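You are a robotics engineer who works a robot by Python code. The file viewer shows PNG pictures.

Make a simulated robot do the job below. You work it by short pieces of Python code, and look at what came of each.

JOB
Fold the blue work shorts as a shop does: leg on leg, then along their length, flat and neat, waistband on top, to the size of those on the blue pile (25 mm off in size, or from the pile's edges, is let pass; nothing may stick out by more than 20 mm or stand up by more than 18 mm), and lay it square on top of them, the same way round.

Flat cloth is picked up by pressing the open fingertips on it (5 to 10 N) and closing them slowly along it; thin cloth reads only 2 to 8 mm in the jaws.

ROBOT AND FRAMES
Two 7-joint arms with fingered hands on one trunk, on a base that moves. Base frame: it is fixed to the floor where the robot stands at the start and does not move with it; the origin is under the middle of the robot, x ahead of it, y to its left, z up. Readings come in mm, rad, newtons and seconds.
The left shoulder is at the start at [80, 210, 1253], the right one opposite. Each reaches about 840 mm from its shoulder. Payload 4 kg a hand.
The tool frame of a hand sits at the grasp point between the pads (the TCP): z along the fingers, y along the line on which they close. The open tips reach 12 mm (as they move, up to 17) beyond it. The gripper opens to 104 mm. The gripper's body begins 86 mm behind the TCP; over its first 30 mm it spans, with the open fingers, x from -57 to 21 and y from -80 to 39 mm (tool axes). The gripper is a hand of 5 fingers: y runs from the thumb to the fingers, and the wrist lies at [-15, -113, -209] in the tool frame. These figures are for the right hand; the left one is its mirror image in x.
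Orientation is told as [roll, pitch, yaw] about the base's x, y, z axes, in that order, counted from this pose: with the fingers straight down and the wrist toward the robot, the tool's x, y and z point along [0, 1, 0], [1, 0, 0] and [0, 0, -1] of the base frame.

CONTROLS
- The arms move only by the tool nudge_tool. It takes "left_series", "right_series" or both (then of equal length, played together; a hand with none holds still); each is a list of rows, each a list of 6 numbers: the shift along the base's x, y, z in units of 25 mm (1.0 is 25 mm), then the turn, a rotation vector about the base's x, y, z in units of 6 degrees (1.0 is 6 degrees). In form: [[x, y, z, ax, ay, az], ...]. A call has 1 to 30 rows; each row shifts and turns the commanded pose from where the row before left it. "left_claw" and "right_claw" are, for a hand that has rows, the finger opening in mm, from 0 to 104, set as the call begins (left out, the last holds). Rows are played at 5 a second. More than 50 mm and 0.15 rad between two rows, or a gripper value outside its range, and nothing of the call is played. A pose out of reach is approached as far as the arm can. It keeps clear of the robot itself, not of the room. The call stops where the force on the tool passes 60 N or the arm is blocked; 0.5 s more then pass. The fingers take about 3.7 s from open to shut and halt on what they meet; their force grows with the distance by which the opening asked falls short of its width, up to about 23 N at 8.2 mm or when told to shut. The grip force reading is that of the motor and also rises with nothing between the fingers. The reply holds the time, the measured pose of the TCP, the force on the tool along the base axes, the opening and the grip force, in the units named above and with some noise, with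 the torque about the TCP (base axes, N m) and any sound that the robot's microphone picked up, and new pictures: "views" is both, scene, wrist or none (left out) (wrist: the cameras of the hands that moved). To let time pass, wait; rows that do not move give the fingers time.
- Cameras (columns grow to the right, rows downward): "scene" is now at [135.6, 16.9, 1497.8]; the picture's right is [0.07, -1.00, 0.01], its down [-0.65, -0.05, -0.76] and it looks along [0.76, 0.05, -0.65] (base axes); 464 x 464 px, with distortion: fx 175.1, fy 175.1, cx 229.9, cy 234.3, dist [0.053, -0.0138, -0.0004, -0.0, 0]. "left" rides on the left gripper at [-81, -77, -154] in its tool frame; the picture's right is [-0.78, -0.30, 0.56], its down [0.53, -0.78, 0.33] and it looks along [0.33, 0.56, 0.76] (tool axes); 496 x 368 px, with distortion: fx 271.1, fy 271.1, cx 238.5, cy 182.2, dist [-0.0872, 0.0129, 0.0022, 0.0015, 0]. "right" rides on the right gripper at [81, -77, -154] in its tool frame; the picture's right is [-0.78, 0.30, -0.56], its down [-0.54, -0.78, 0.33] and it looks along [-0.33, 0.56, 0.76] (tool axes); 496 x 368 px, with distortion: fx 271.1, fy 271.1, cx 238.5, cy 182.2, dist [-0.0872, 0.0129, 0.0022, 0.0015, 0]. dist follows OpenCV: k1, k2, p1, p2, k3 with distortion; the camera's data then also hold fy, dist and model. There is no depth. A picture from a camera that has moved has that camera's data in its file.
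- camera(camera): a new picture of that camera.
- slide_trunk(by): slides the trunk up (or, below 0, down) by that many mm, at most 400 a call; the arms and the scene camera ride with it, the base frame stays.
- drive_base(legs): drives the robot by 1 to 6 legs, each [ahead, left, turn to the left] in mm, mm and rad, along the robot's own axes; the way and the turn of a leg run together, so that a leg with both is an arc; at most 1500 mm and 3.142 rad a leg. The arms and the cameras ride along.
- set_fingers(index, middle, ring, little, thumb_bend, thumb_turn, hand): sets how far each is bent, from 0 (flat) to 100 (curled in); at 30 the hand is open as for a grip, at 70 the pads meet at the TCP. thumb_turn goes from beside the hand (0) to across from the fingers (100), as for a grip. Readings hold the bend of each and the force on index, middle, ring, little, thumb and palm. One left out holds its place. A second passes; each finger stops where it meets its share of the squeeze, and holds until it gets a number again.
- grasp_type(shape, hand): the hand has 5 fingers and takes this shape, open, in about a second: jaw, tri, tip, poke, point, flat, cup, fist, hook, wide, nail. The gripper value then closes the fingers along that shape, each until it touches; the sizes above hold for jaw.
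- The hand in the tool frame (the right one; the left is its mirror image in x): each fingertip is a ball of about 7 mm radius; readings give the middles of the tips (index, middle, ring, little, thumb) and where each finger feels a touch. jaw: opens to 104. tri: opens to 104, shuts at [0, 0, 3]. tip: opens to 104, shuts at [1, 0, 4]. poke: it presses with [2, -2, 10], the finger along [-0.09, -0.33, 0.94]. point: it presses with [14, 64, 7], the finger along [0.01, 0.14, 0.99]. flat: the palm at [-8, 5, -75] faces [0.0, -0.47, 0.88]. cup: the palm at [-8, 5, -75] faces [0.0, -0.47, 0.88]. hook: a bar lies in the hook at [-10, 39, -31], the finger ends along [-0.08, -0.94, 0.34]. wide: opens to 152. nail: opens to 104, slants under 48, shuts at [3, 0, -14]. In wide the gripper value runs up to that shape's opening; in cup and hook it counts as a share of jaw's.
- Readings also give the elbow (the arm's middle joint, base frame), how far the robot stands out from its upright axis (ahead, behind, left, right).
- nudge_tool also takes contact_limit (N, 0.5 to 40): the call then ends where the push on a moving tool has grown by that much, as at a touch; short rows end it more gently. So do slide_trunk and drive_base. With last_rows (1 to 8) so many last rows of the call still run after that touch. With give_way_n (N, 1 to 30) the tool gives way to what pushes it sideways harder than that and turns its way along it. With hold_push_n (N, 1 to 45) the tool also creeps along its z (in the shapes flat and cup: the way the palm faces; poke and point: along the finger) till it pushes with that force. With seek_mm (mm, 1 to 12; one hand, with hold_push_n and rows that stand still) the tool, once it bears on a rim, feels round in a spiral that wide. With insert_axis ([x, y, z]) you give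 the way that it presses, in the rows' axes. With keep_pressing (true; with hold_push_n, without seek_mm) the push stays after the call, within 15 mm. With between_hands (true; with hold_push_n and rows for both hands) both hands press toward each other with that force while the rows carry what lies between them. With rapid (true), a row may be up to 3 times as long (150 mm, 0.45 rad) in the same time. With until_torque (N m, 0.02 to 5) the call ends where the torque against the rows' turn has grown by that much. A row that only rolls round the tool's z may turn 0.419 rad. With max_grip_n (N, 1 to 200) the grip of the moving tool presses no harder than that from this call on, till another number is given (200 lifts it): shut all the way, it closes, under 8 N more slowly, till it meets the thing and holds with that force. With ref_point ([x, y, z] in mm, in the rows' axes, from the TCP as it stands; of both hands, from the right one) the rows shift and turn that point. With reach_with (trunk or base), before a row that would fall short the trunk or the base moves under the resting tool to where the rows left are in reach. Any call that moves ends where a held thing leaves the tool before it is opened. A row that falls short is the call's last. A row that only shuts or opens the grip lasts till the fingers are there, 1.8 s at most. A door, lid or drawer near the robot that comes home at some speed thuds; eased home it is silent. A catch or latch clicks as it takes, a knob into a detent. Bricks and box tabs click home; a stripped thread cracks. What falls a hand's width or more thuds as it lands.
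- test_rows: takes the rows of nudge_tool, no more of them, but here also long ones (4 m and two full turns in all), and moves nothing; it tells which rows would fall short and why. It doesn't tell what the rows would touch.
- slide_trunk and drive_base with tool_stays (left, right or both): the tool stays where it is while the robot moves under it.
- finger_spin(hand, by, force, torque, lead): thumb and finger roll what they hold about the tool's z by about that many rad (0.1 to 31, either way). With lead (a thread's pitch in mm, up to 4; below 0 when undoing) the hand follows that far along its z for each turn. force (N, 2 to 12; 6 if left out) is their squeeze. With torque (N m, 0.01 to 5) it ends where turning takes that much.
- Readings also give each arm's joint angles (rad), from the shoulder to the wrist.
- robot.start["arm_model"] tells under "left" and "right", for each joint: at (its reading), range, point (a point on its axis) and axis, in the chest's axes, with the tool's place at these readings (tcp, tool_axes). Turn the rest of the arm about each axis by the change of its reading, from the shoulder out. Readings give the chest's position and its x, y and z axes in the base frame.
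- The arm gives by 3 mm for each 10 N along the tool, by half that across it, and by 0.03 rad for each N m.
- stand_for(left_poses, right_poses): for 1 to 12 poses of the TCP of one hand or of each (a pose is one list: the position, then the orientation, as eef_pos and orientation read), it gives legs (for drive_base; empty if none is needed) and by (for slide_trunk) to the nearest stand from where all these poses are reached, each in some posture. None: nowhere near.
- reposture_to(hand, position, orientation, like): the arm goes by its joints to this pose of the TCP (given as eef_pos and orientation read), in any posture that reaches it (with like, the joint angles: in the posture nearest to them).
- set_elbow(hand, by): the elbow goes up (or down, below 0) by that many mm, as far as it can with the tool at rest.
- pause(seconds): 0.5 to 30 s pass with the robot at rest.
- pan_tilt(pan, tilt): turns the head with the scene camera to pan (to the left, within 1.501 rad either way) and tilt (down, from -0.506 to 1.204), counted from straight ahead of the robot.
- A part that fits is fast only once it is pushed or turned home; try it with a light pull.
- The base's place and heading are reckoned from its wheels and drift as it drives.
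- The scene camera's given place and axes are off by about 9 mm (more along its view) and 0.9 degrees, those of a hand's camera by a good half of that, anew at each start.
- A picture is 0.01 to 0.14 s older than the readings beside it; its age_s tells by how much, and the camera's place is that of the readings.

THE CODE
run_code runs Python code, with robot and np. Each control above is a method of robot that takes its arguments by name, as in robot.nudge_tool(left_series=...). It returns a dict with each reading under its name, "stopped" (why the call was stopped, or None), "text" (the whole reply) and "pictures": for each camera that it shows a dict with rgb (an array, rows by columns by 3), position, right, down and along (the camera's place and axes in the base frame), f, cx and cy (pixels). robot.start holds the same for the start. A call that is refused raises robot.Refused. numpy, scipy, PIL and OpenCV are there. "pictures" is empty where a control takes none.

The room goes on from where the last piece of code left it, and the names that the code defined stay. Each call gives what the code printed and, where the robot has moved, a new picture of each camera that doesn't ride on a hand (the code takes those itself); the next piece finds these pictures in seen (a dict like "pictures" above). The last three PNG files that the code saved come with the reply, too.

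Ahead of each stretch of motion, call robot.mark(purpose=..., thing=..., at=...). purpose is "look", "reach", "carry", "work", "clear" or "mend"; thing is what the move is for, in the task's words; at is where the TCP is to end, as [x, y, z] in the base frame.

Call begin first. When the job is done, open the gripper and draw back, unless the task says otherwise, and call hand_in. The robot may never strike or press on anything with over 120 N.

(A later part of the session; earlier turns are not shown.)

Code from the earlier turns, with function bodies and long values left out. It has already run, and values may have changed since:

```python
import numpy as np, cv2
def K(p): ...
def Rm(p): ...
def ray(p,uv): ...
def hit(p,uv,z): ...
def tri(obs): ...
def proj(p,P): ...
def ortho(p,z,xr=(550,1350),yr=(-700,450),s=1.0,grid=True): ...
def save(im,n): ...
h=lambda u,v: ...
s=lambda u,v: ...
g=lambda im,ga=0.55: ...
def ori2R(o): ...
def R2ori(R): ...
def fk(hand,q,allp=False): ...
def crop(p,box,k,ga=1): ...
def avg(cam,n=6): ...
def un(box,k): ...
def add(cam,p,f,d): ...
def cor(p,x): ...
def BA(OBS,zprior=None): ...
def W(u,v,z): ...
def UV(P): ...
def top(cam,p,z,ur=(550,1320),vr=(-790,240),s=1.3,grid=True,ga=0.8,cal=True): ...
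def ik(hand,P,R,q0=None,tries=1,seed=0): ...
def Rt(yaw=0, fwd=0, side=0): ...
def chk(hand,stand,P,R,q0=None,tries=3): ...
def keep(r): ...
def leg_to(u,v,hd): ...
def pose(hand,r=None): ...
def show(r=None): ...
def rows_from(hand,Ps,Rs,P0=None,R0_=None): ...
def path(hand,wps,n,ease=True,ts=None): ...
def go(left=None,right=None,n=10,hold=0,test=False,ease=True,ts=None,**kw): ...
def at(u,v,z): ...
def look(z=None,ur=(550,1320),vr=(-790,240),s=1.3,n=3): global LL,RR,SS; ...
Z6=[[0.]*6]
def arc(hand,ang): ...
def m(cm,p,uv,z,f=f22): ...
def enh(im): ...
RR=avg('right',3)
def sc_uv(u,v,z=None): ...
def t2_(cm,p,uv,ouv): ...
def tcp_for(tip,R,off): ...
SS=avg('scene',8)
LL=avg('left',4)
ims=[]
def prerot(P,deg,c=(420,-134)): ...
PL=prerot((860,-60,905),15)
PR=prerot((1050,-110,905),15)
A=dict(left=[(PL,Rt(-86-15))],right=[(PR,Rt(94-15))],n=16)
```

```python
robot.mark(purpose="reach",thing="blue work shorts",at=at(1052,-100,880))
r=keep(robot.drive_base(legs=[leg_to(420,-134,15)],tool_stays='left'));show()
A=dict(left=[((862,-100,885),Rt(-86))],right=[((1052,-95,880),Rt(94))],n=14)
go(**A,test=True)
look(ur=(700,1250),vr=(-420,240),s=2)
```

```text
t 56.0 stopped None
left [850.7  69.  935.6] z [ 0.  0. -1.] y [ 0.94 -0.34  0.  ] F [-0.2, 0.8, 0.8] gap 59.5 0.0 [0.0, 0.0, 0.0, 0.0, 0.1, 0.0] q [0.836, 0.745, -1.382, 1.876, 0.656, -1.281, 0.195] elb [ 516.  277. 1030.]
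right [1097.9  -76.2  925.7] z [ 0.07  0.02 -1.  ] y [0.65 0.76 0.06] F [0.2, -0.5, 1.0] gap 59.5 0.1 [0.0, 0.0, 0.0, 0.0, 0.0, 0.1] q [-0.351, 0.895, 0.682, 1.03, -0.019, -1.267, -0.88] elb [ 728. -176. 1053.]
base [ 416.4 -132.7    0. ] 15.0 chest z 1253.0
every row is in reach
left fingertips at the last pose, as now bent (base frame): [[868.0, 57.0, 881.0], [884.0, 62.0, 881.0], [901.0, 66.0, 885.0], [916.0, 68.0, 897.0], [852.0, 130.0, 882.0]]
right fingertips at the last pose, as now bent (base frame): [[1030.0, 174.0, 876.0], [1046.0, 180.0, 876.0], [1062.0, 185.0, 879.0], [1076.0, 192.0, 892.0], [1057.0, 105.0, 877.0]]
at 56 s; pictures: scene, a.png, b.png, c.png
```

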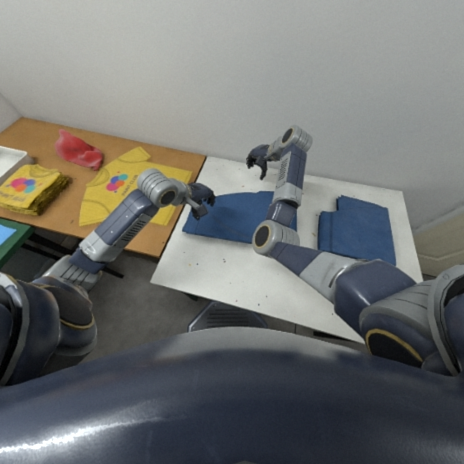

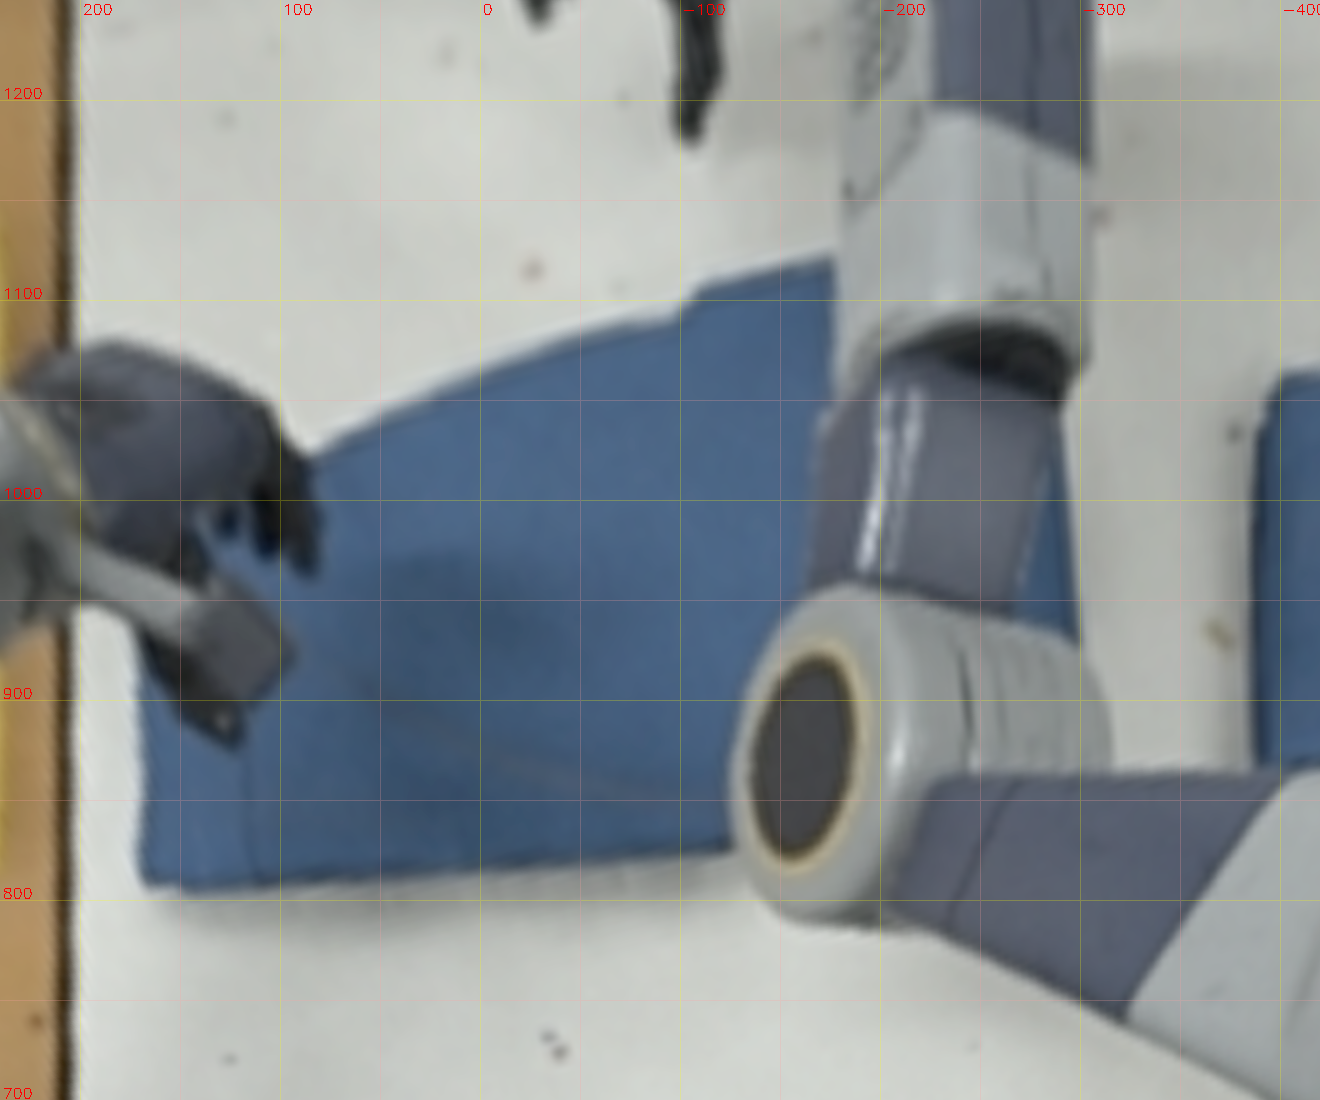

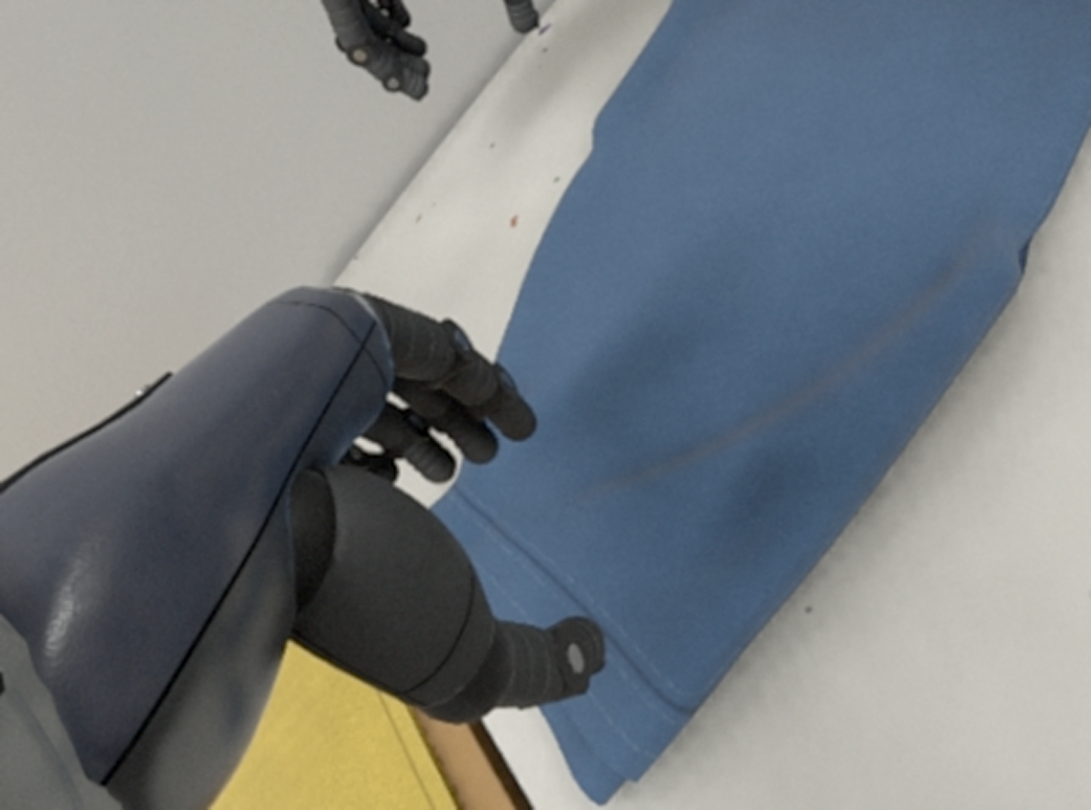

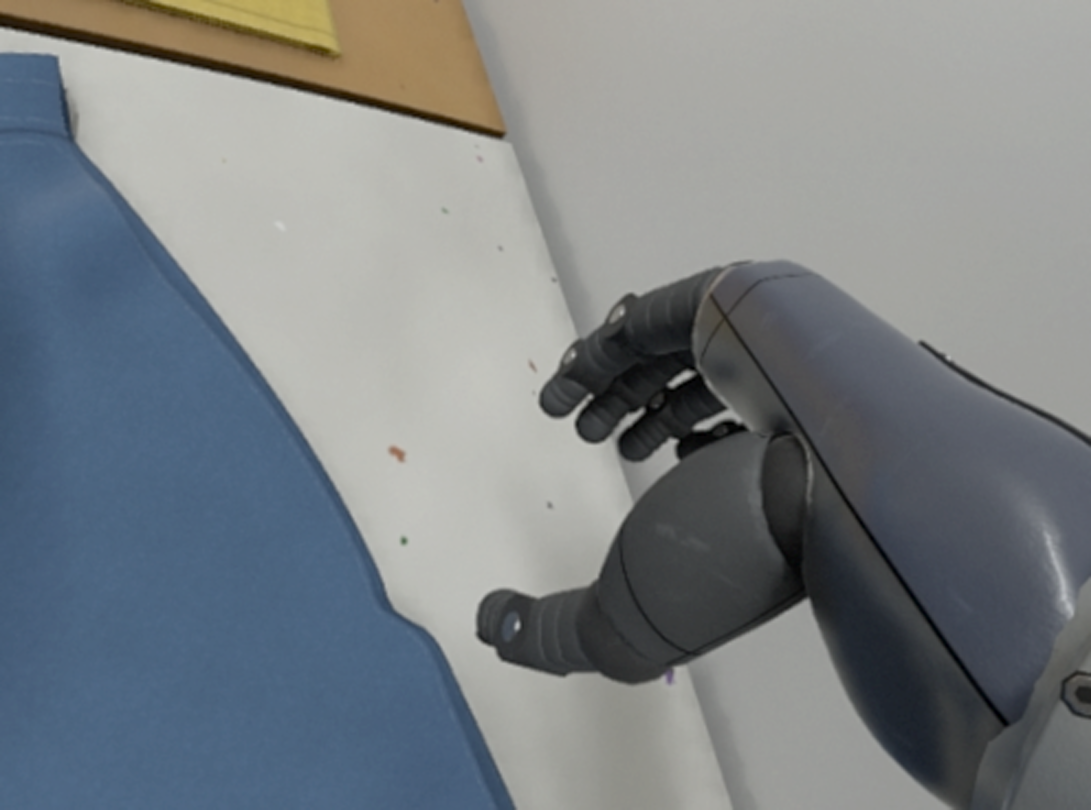

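```python
S6=avg('scene',8)
r=go(right=[((1052,-95,880),Rt(94))],n=9)
RR=avg('right',4)
save(top('scene',S6,830,(800,1250),(-760,-330),2.4),'a.png')
save(cv2.resize(g(RR['rgb'],.7),None,fx=2.2,fy=2.2,interpolation=cv2.INTER_CUBIC),'b.png')
save(top('right',RR,809,(760,1200),(-230,220),2.2),'c.png')
```

```text
t 58.7 stopped None
left [850.6  68.7 935.5] z [ 0.  0. -1.] y [ 0.94 -0.34  0.  ] F [-0.1, 0.8, 1.0] gap 59.5 0.0 [0.1, 0.1, 0.0, 0.0, 0.0, 0.0] q [0.838, 0.744, -1.384, 1.878, 0.656, -1.281, 0.195] elb [ 516.  277. 1030.]
right [1052.3  -94.7  880. ] z [-0.  0. -1.] y [-0.07  1.    0.  ] F [-1.1, -0.1, 1.0] gap 59.5 0.1 [0.0, 0.0, 0.0, 0.1, 0.0, 0.0] q [-0.122, 0.991, 0.567, 0.651, 0.183, -1.573, -1.59] elb [ 771. -216. 1075.]
base [ 416.5 -132.7    0. ] 15.0 chest z 1253.0
at 59 s; pictures: scene, a.png, b.png, c.png
```

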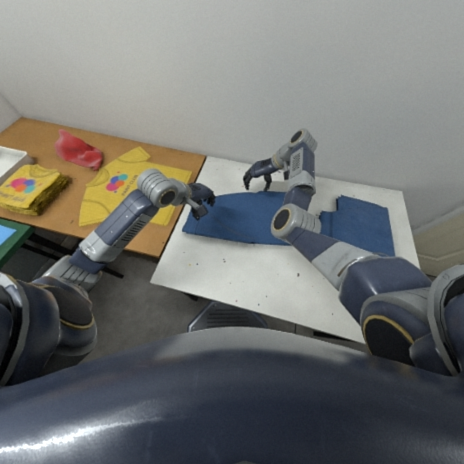

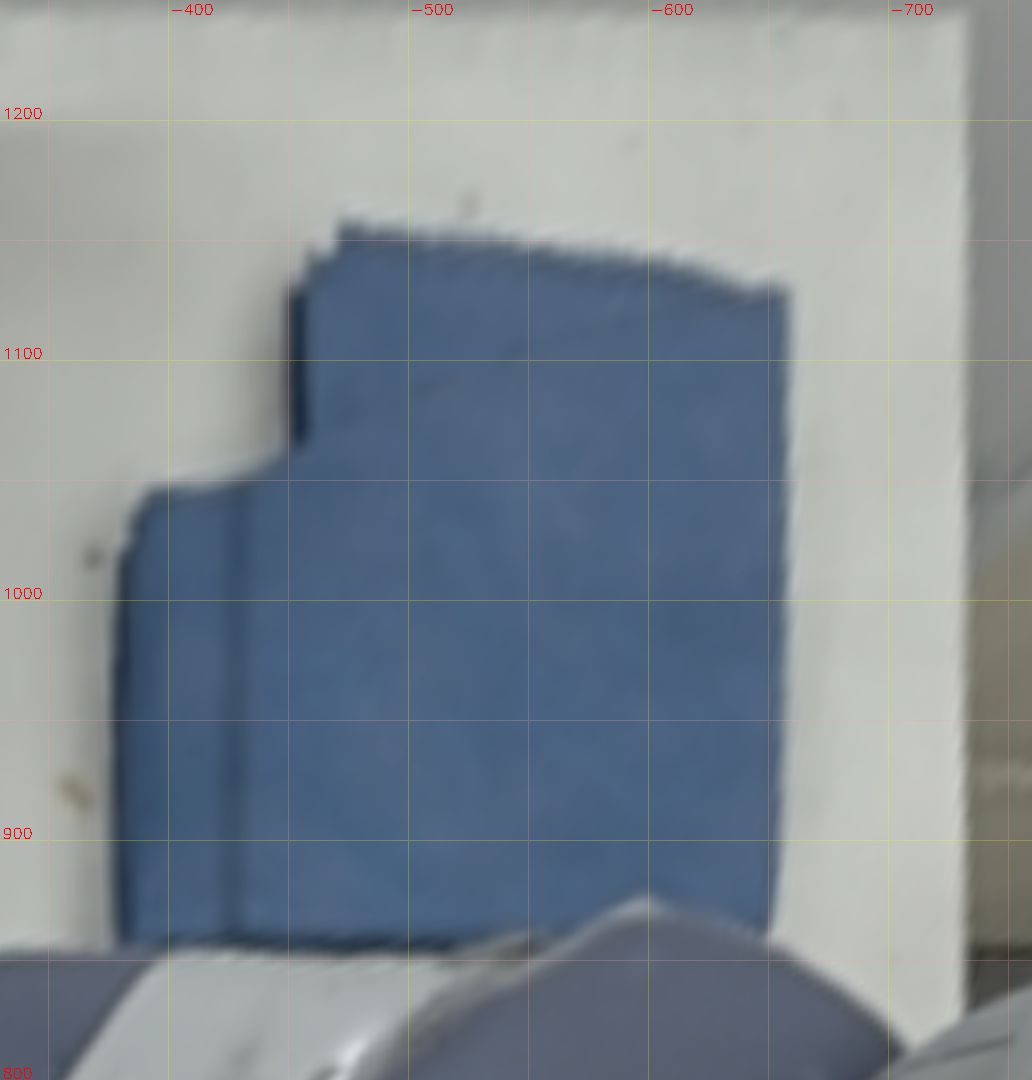

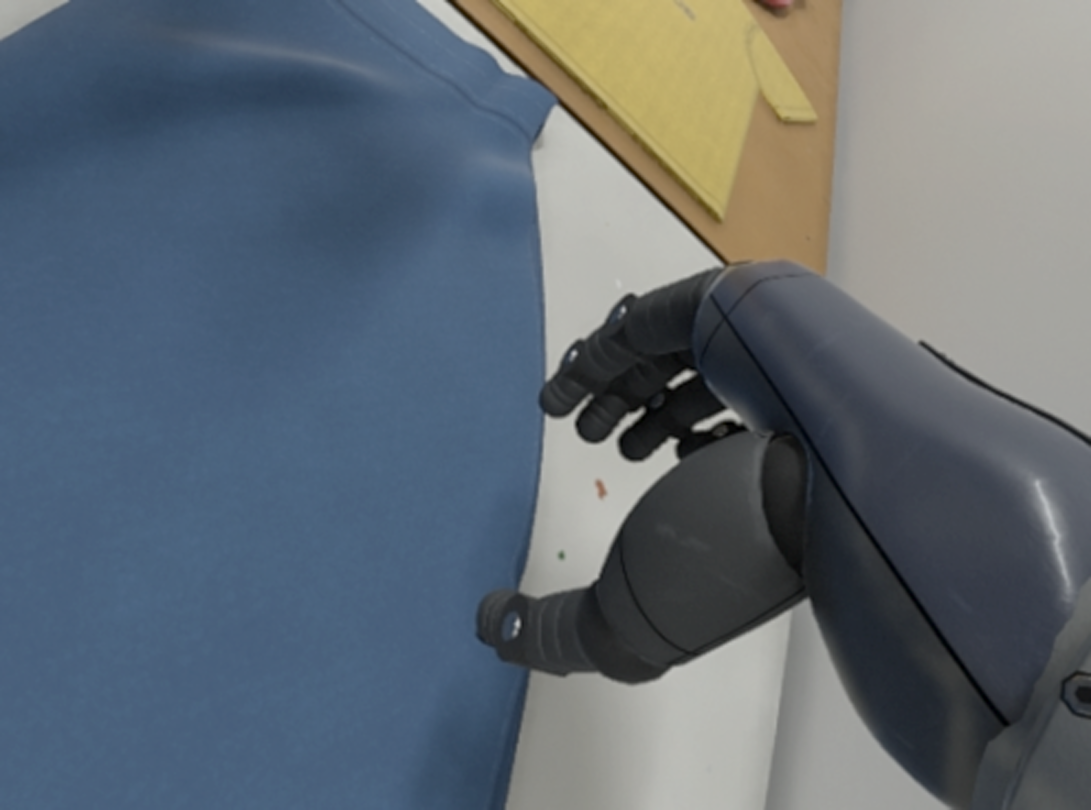

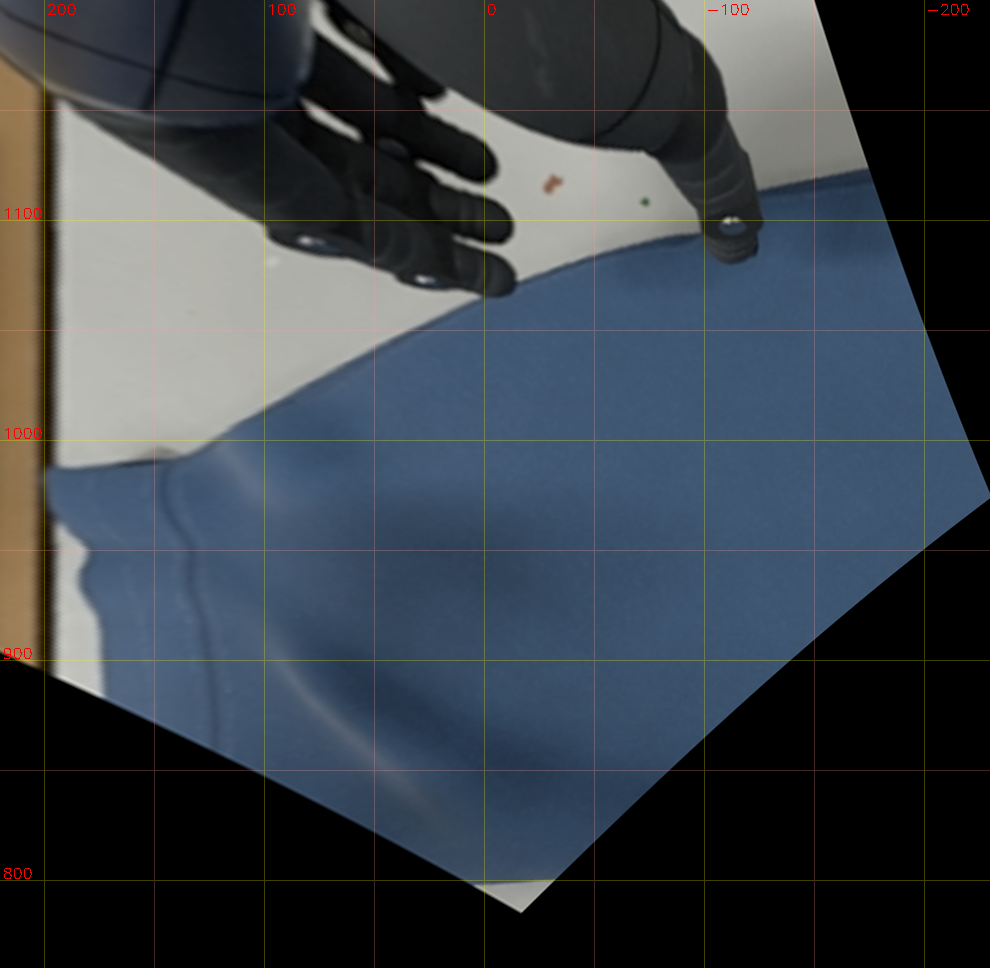

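```python
A=dict(left=[((853,-95,880),Rt(-78)),((852,-109,832),Rt(-85.5))],right=[((1056,-93,855),Rt(94.5)),((1057,-93,832),None)],n=15,ts=np.array([0,.8,1]))
go(**A,test=True)
robot.mark(purpose="reach",thing="blue work shorts",at=at(852,-109,816))
r=go(**A)
look(ur=(700,1250),vr=(-420,240),s=2)
```

```text
every row is in reach
left fingertips at the last pose, as now bent (base frame): [[860.0, 46.0, 828.0], [876.0, 51.0, 828.0], [893.0, 55.0, 832.0], [908.0, 58.0, 844.0], [844.0, 119.0, 829.0]]
right fingertips at the last pose, as now bent (base frame): [[1034.0, 176.0, 828.0], [1050.0, 182.0, 828.0], [1066.0, 187.0, 831.0], [1080.0, 195.0, 844.0], [1062.0, 107.0, 829.0]]
t 62.7 stopped None
left [ 852.1 -109.3  832.4] z [-0.  0. -1.] y [ 0.08 -1.   -0.  ] F [-0.2, 1.2, 1.5] gap 59.5 0.0 [0.0, 0.0, 0.0, 0.1, 0.1, 0.1] q [0.204, 0.862, -1.363, 1.21, 1.351, -1.063, -0.949] elb [ 635.  208. 1055.]
right [1056.5  -93.1  831.4] z [-0.  0. -1.] y [-0.08  1.    0.  ] F [-0.7, 0.4, 2.0] gap 59.5 0.0 [0.1, 0.0, 0.0, 0.1, 0.1, 0.0] q [-0.068, 1.007, 0.559, 0.44, 0.185, -1.412, -1.665] elb [ 779. -227. 1079.]
base [ 416.5 -132.7    0. ] 15.0 chest z 1253.4
at 63 s; pictures: scene, a.png, b.png, c.png
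```

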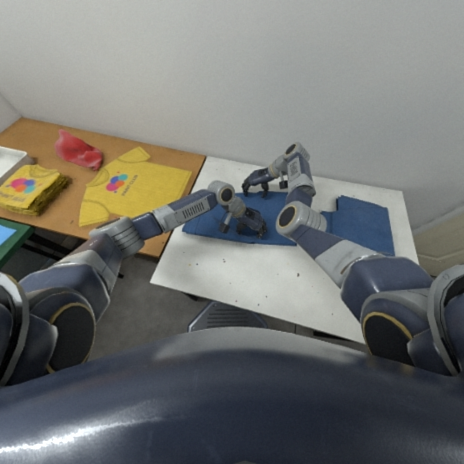

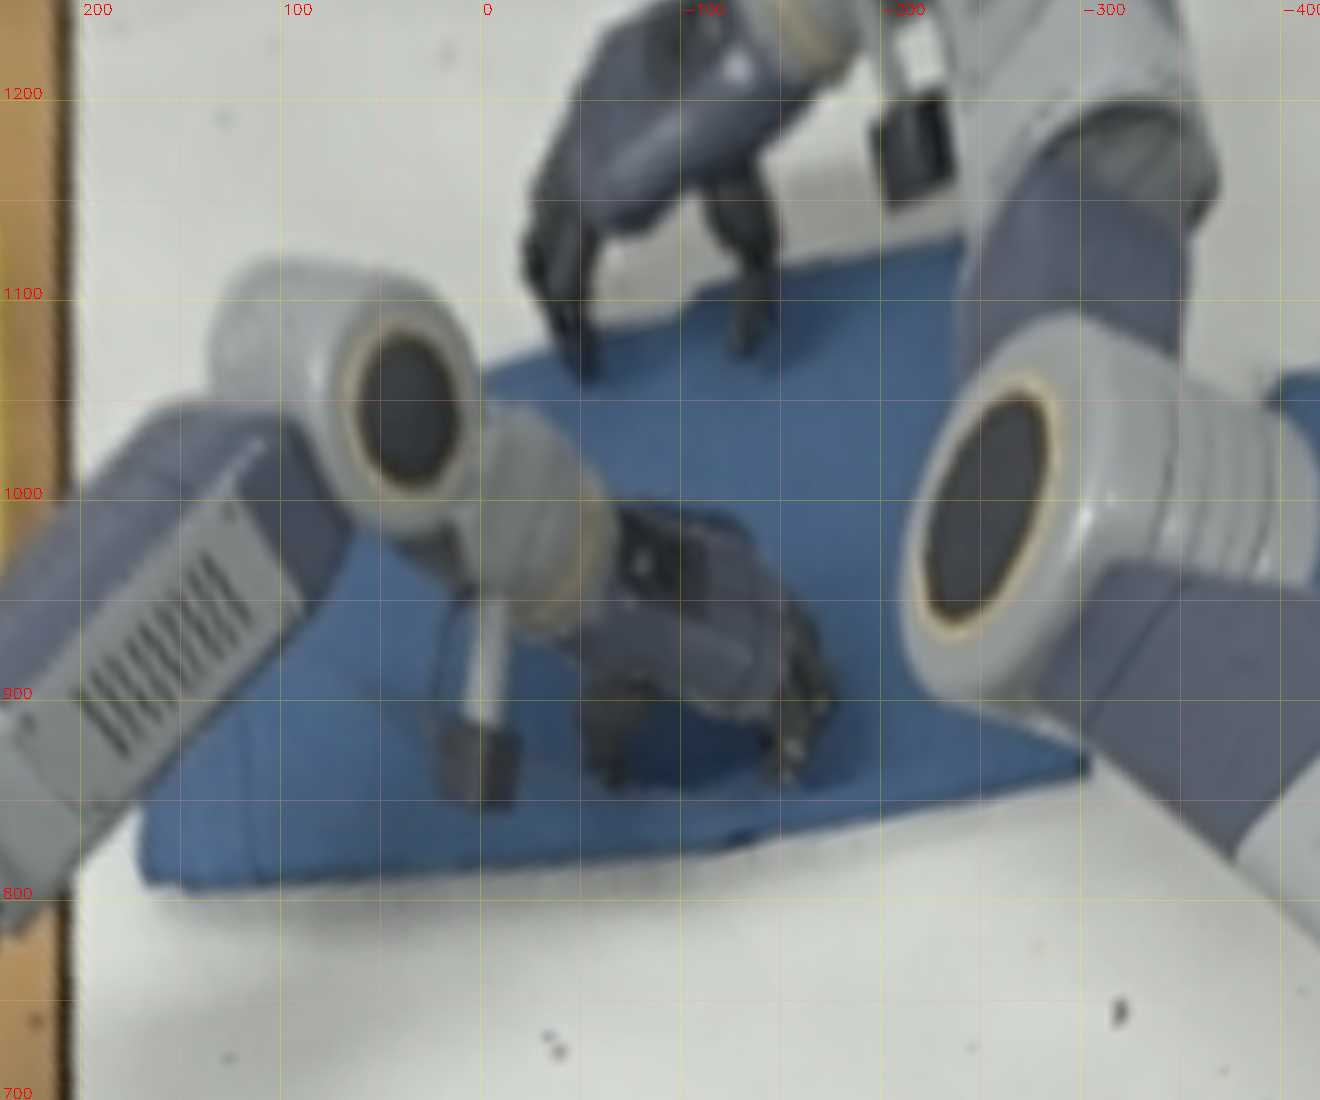

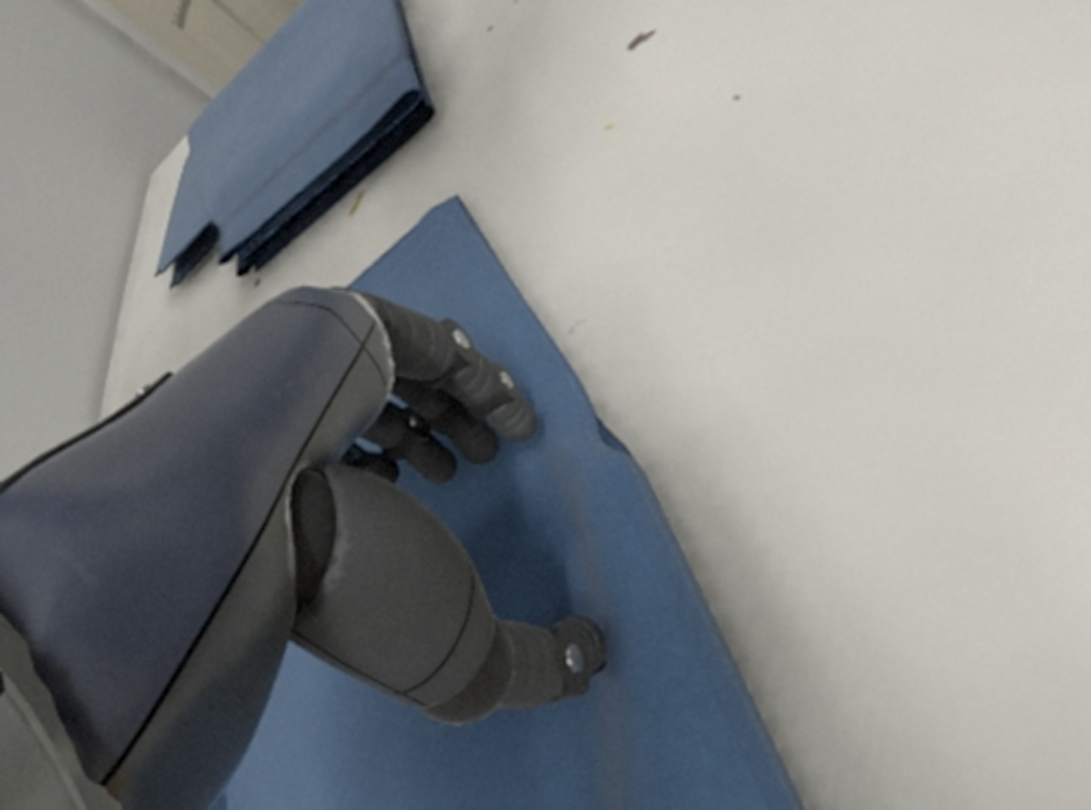

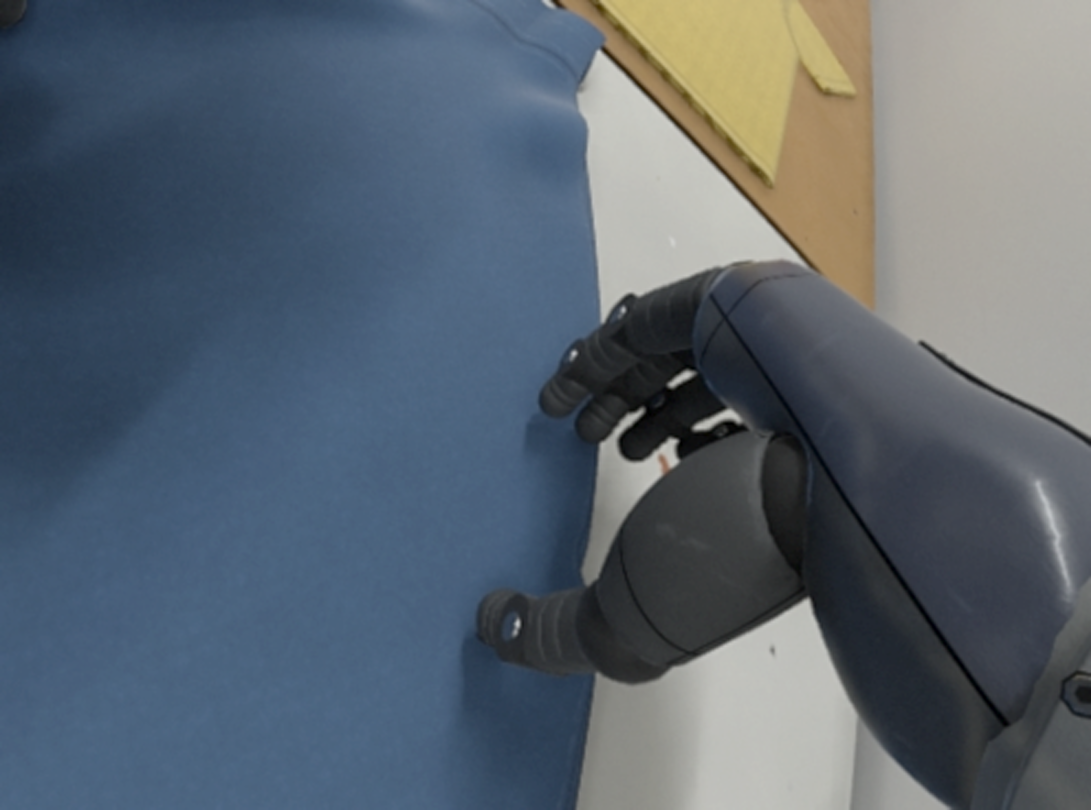

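```python
robot.mark(purpose="work",thing="blue work shorts",at=at(852,-109,816))
r=go(left=[((851,-109,819),Rt(-85.5))],right=[((1055,-93,819),Rt(94.5))],n=3)
r=keep(robot.nudge_tool(left_series=Z6*5,right_series=Z6*5,hold_push_n=8));show()
```

```text
t 63.8 stopped None
left [ 850.5 -109.   819. ] z [-0.  0. -1.] y [ 0.08 -1.   -0.  ] F [0.3, 1.2, 1.8] gap 59.5 0.1 [0.0, 0.0, 0.0, 0.0, 0.0, 0.0] q [0.201, 0.84, -1.365, 1.183, 1.346, -1.044, -0.977] elb [ 632.  206. 1050.]
right [1055.9  -93.1  819.4] z [ 0. -0. -1.] y [-0.08  1.   -0.  ] F [0.2, -0.5, 0.9] gap 59.5 0.0 [0.0, 0.1, 0.0, 0.0, 0.0, 0.0] q [-0.059, 1.007, 0.553, 0.394, 0.182, -1.372, -1.676] elb [ 780. -229. 1079.]
base [ 416.5 -132.7    0. ] 15.0 chest z 1253.4
t 65.3 stopped None
left [ 850.5 -109.2  815.1] z [ 0.01 -0.   -1.  ] y [ 0.08 -1.    0.  ] F [0.1, 1.7, 6.7] gap 60.0 0.1 [0.0, 0.1, 0.0, 0.0, 0.0, 0.0] q [0.202, 0.827, -1.363, 1.175, 1.344, -1.03, -0.997] elb [ 629.  205. 1047.]
right [1055.6  -93.3  815.1] z [ 0. -0. -1.] y [-0.07  1.   -0.  ] F [-0.5, -1.6, 7.9] gap 60.0 0.0 [0.0, 0.1, 0.0, 0.0, 0.0, 0.1] q [-0.049, 1.014, 0.553, 0.36, 0.185, -1.349, -1.688] elb [ 782. -231. 1081.]
base [ 416.4 -132.7    0. ] 14.9 chest z 1253.5
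at 65 s; pictures: scene
```

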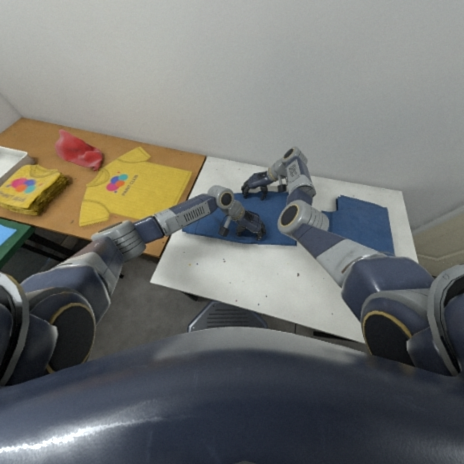

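```python
r=keep(robot.nudge_tool(left_series=Z6*12,right_series=Z6*12,left_claw=0,right_claw=0,hold_push_n=8));show()
print(r['left_fingertips'],r['right_fingertips'])
look(ur=(700,1250),vr=(-420,240),s=2)
```

```text
t 70.8 stopped None
left [ 852.9 -109.5  816.7] z [ 0.01 -0.01 -1.  ] y [ 0.08 -1.    0.01] F [2.8, 0.7, 7.5] gap 0.0 23.1 [0.0, 0.1, 0.0, 0.0, 0.1, 0.0] q [0.197, 0.831, -1.356, 1.169, 1.346, -1.031, -0.998] elb [ 630.  204. 1048.]
right [1054.4  -92.8  816.3] z [ 0. -0. -1.] y [-0.09  1.   -0.  ] F [-2.6, -1.1, 8.2] gap 0.0 22.9 [0.0, 0.0, 0.0, 0.0, 0.0, 0.0] q [-0.049, 1.018, 0.55, 0.358, 0.183, -1.356, -1.689] elb [ 782. -230. 1081.]
base [ 416.4 -132.7    0. ] 15.0 chest z 1253.5
[[-5.8, 4.7, 5.4], [7.3, 3.1, 5.1], [28.1, 0.4, 0.3], [43.1, 1.6, -12.8], [-1.1, -13.8, 3.0]] [[6.4, 3.2, 3.5], [-12.6, 2.7, 3.7], [-27.8, 0.4, -0.1], [-43.9, 1.9, -11.7], [0.5, -15.6, 3.6]]
at 71 s; pictures: scene, a.png, b.png, c.png
```

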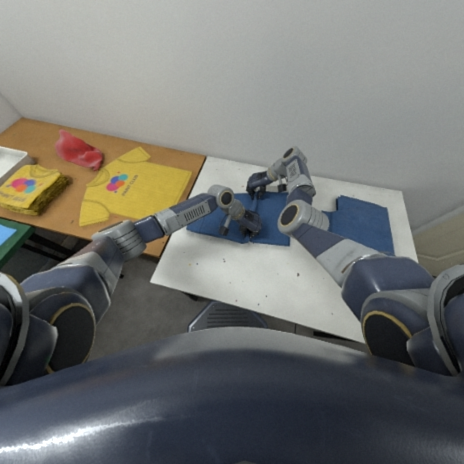

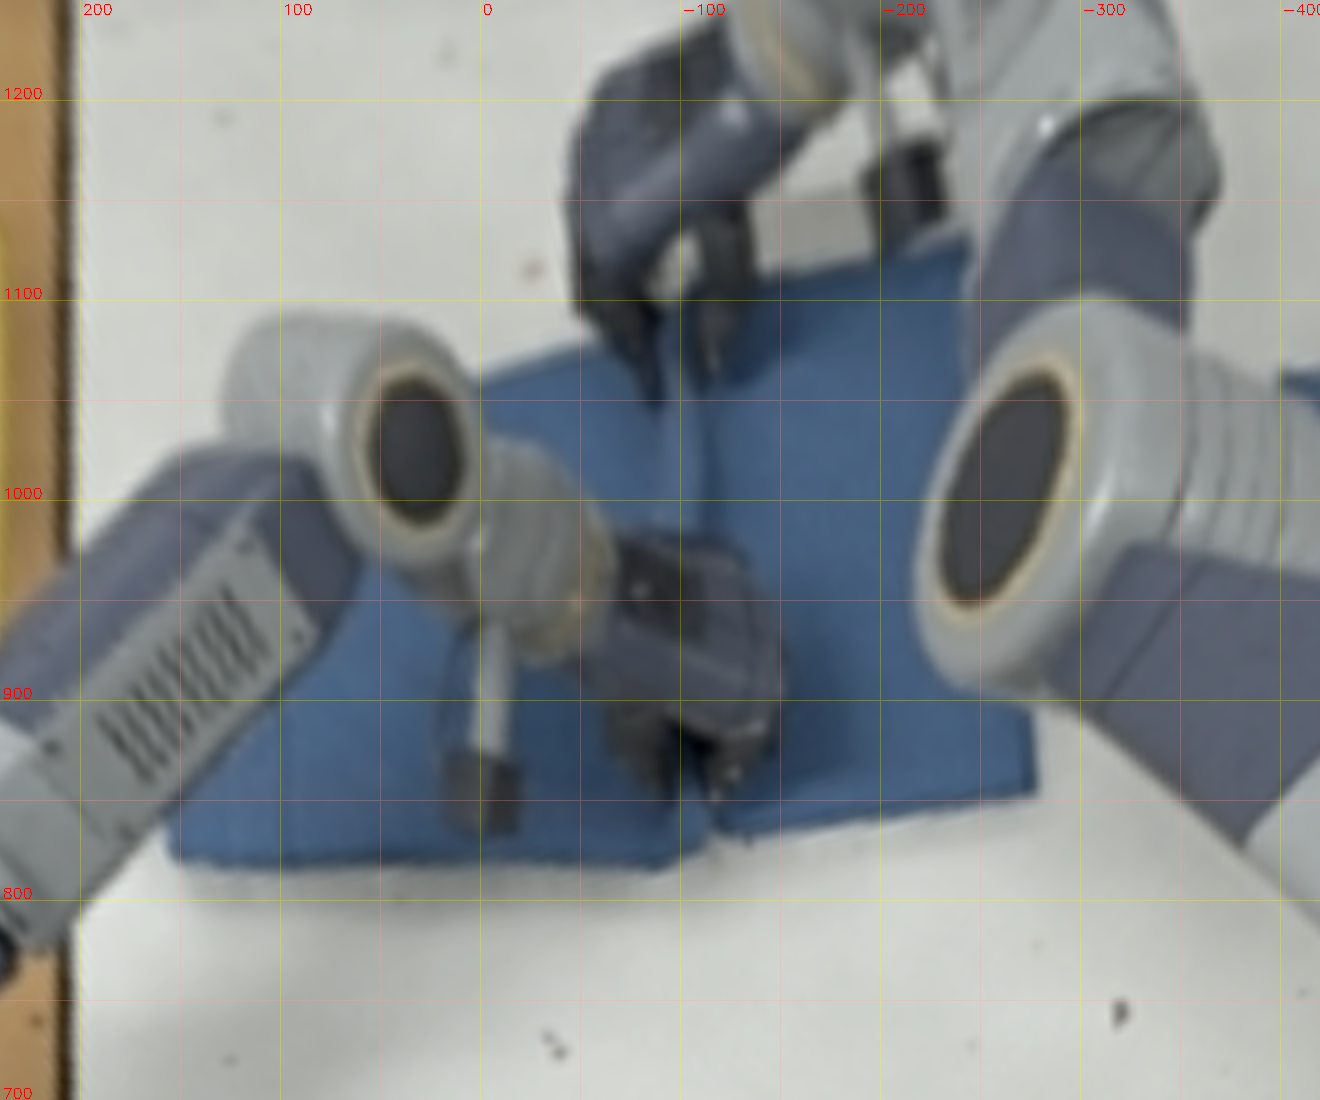

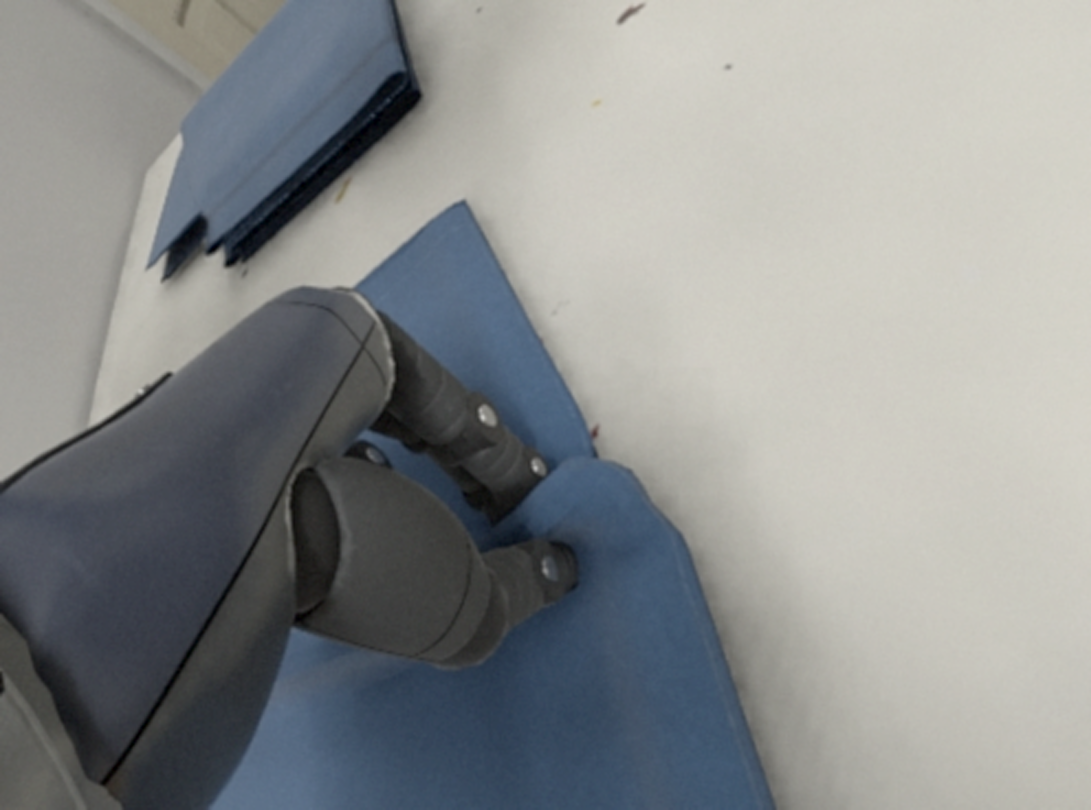

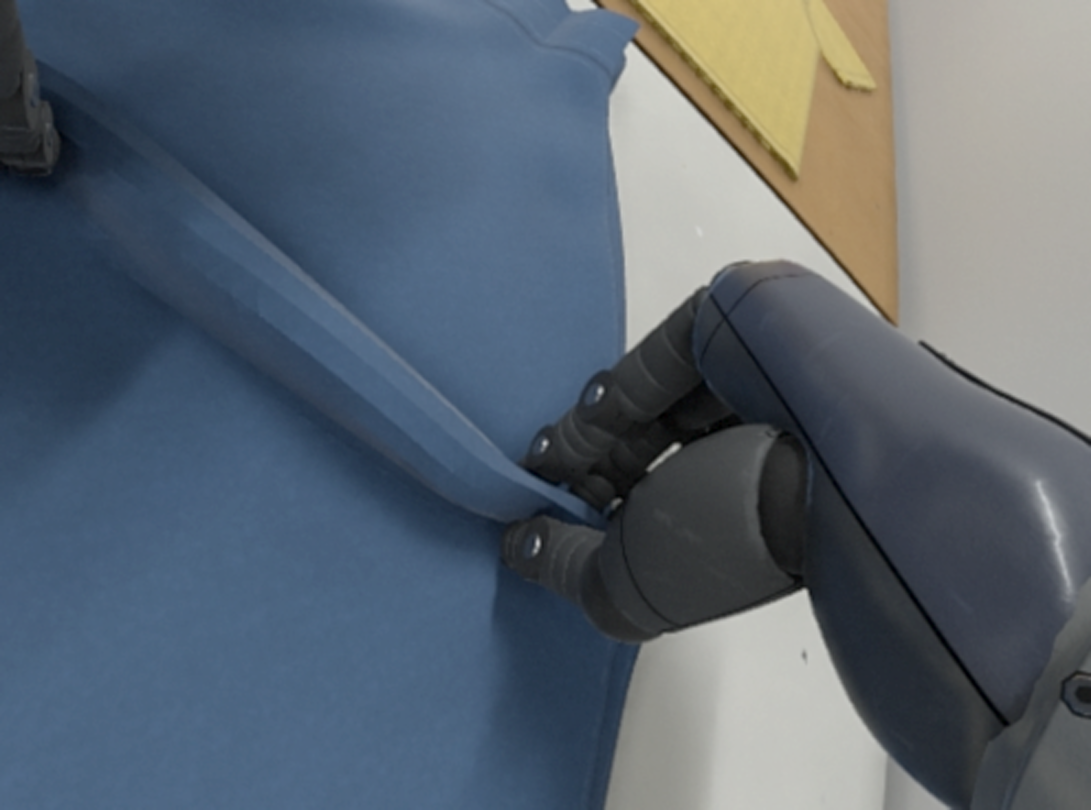

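```python
A=dict(left=[((856,-109,860),Rt(-85.5)),((880,-104,1090),Rt(-90))],right=[((1054,-93,860),Rt(94.5)),((1078,-104,1090),Rt(90))],n=20)
go(**A,test=True)
robot.mark(purpose="work",thing="blue work shorts",at=at(880,-104,1090))
r=go(left=[((856,-109,850),Rt(-85.5)),((863,-107,925),Rt(-87))],right=[((1054,-93,850),Rt(94.5)),((1061,-96,925),Rt(93))],n=10,ts=np.array([0,.33,1]))
look(ur=(700,1250),vr=(-420,240),s=2)
```

```text
every row is in reach
left fingertips at the last pose, as now bent (base frame): [[874.0, 89.0, 1081.0], [886.0, 94.0, 1080.0], [907.0, 100.0, 1085.0], [921.0, 102.0, 1097.0], [875.0, 108.0, 1082.0]]
right fingertips at the last pose, as now bent (base frame): [[1069.0, 139.0, 1083.0], [1087.0, 143.0, 1083.0], [1102.0, 144.0, 1087.0], [1117.0, 149.0, 1099.0], [1078.0, 122.0, 1084.0]]
t 73.7 stopped None
left [ 861.3 -105.9  921. ] z [-0.01  0.   -1.  ] y [ 0.05 -1.   -0.  ] F [1.6, 1.6, -0.9] gap 0.0 22.9 [0.1, 0.0, 0.1, 0.1, 0.1, 0.1] q [0.197, 1.009, -1.272, 1.316, 1.419, -1.23, -0.841] elb [ 659.  218. 1089.]
right [1062.   -96.2  921.6] z [-0. -0. -1.] y [-0.05  1.   -0.  ] F [-1.6, -2.2, -1.3] gap 0.0 23.3 [0.0, 0.1, 0.0, 0.0, 0.1, 0.0] q [-0.115, 1.051, 0.534, 0.684, 0.185, -1.641, -1.522] elb [ 782. -214. 1090.]
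base [ 416.5 -132.7    0. ] 15.0 chest z 1253.7
at 74 s; pictures: scene, a.png, b.png, c.png
```

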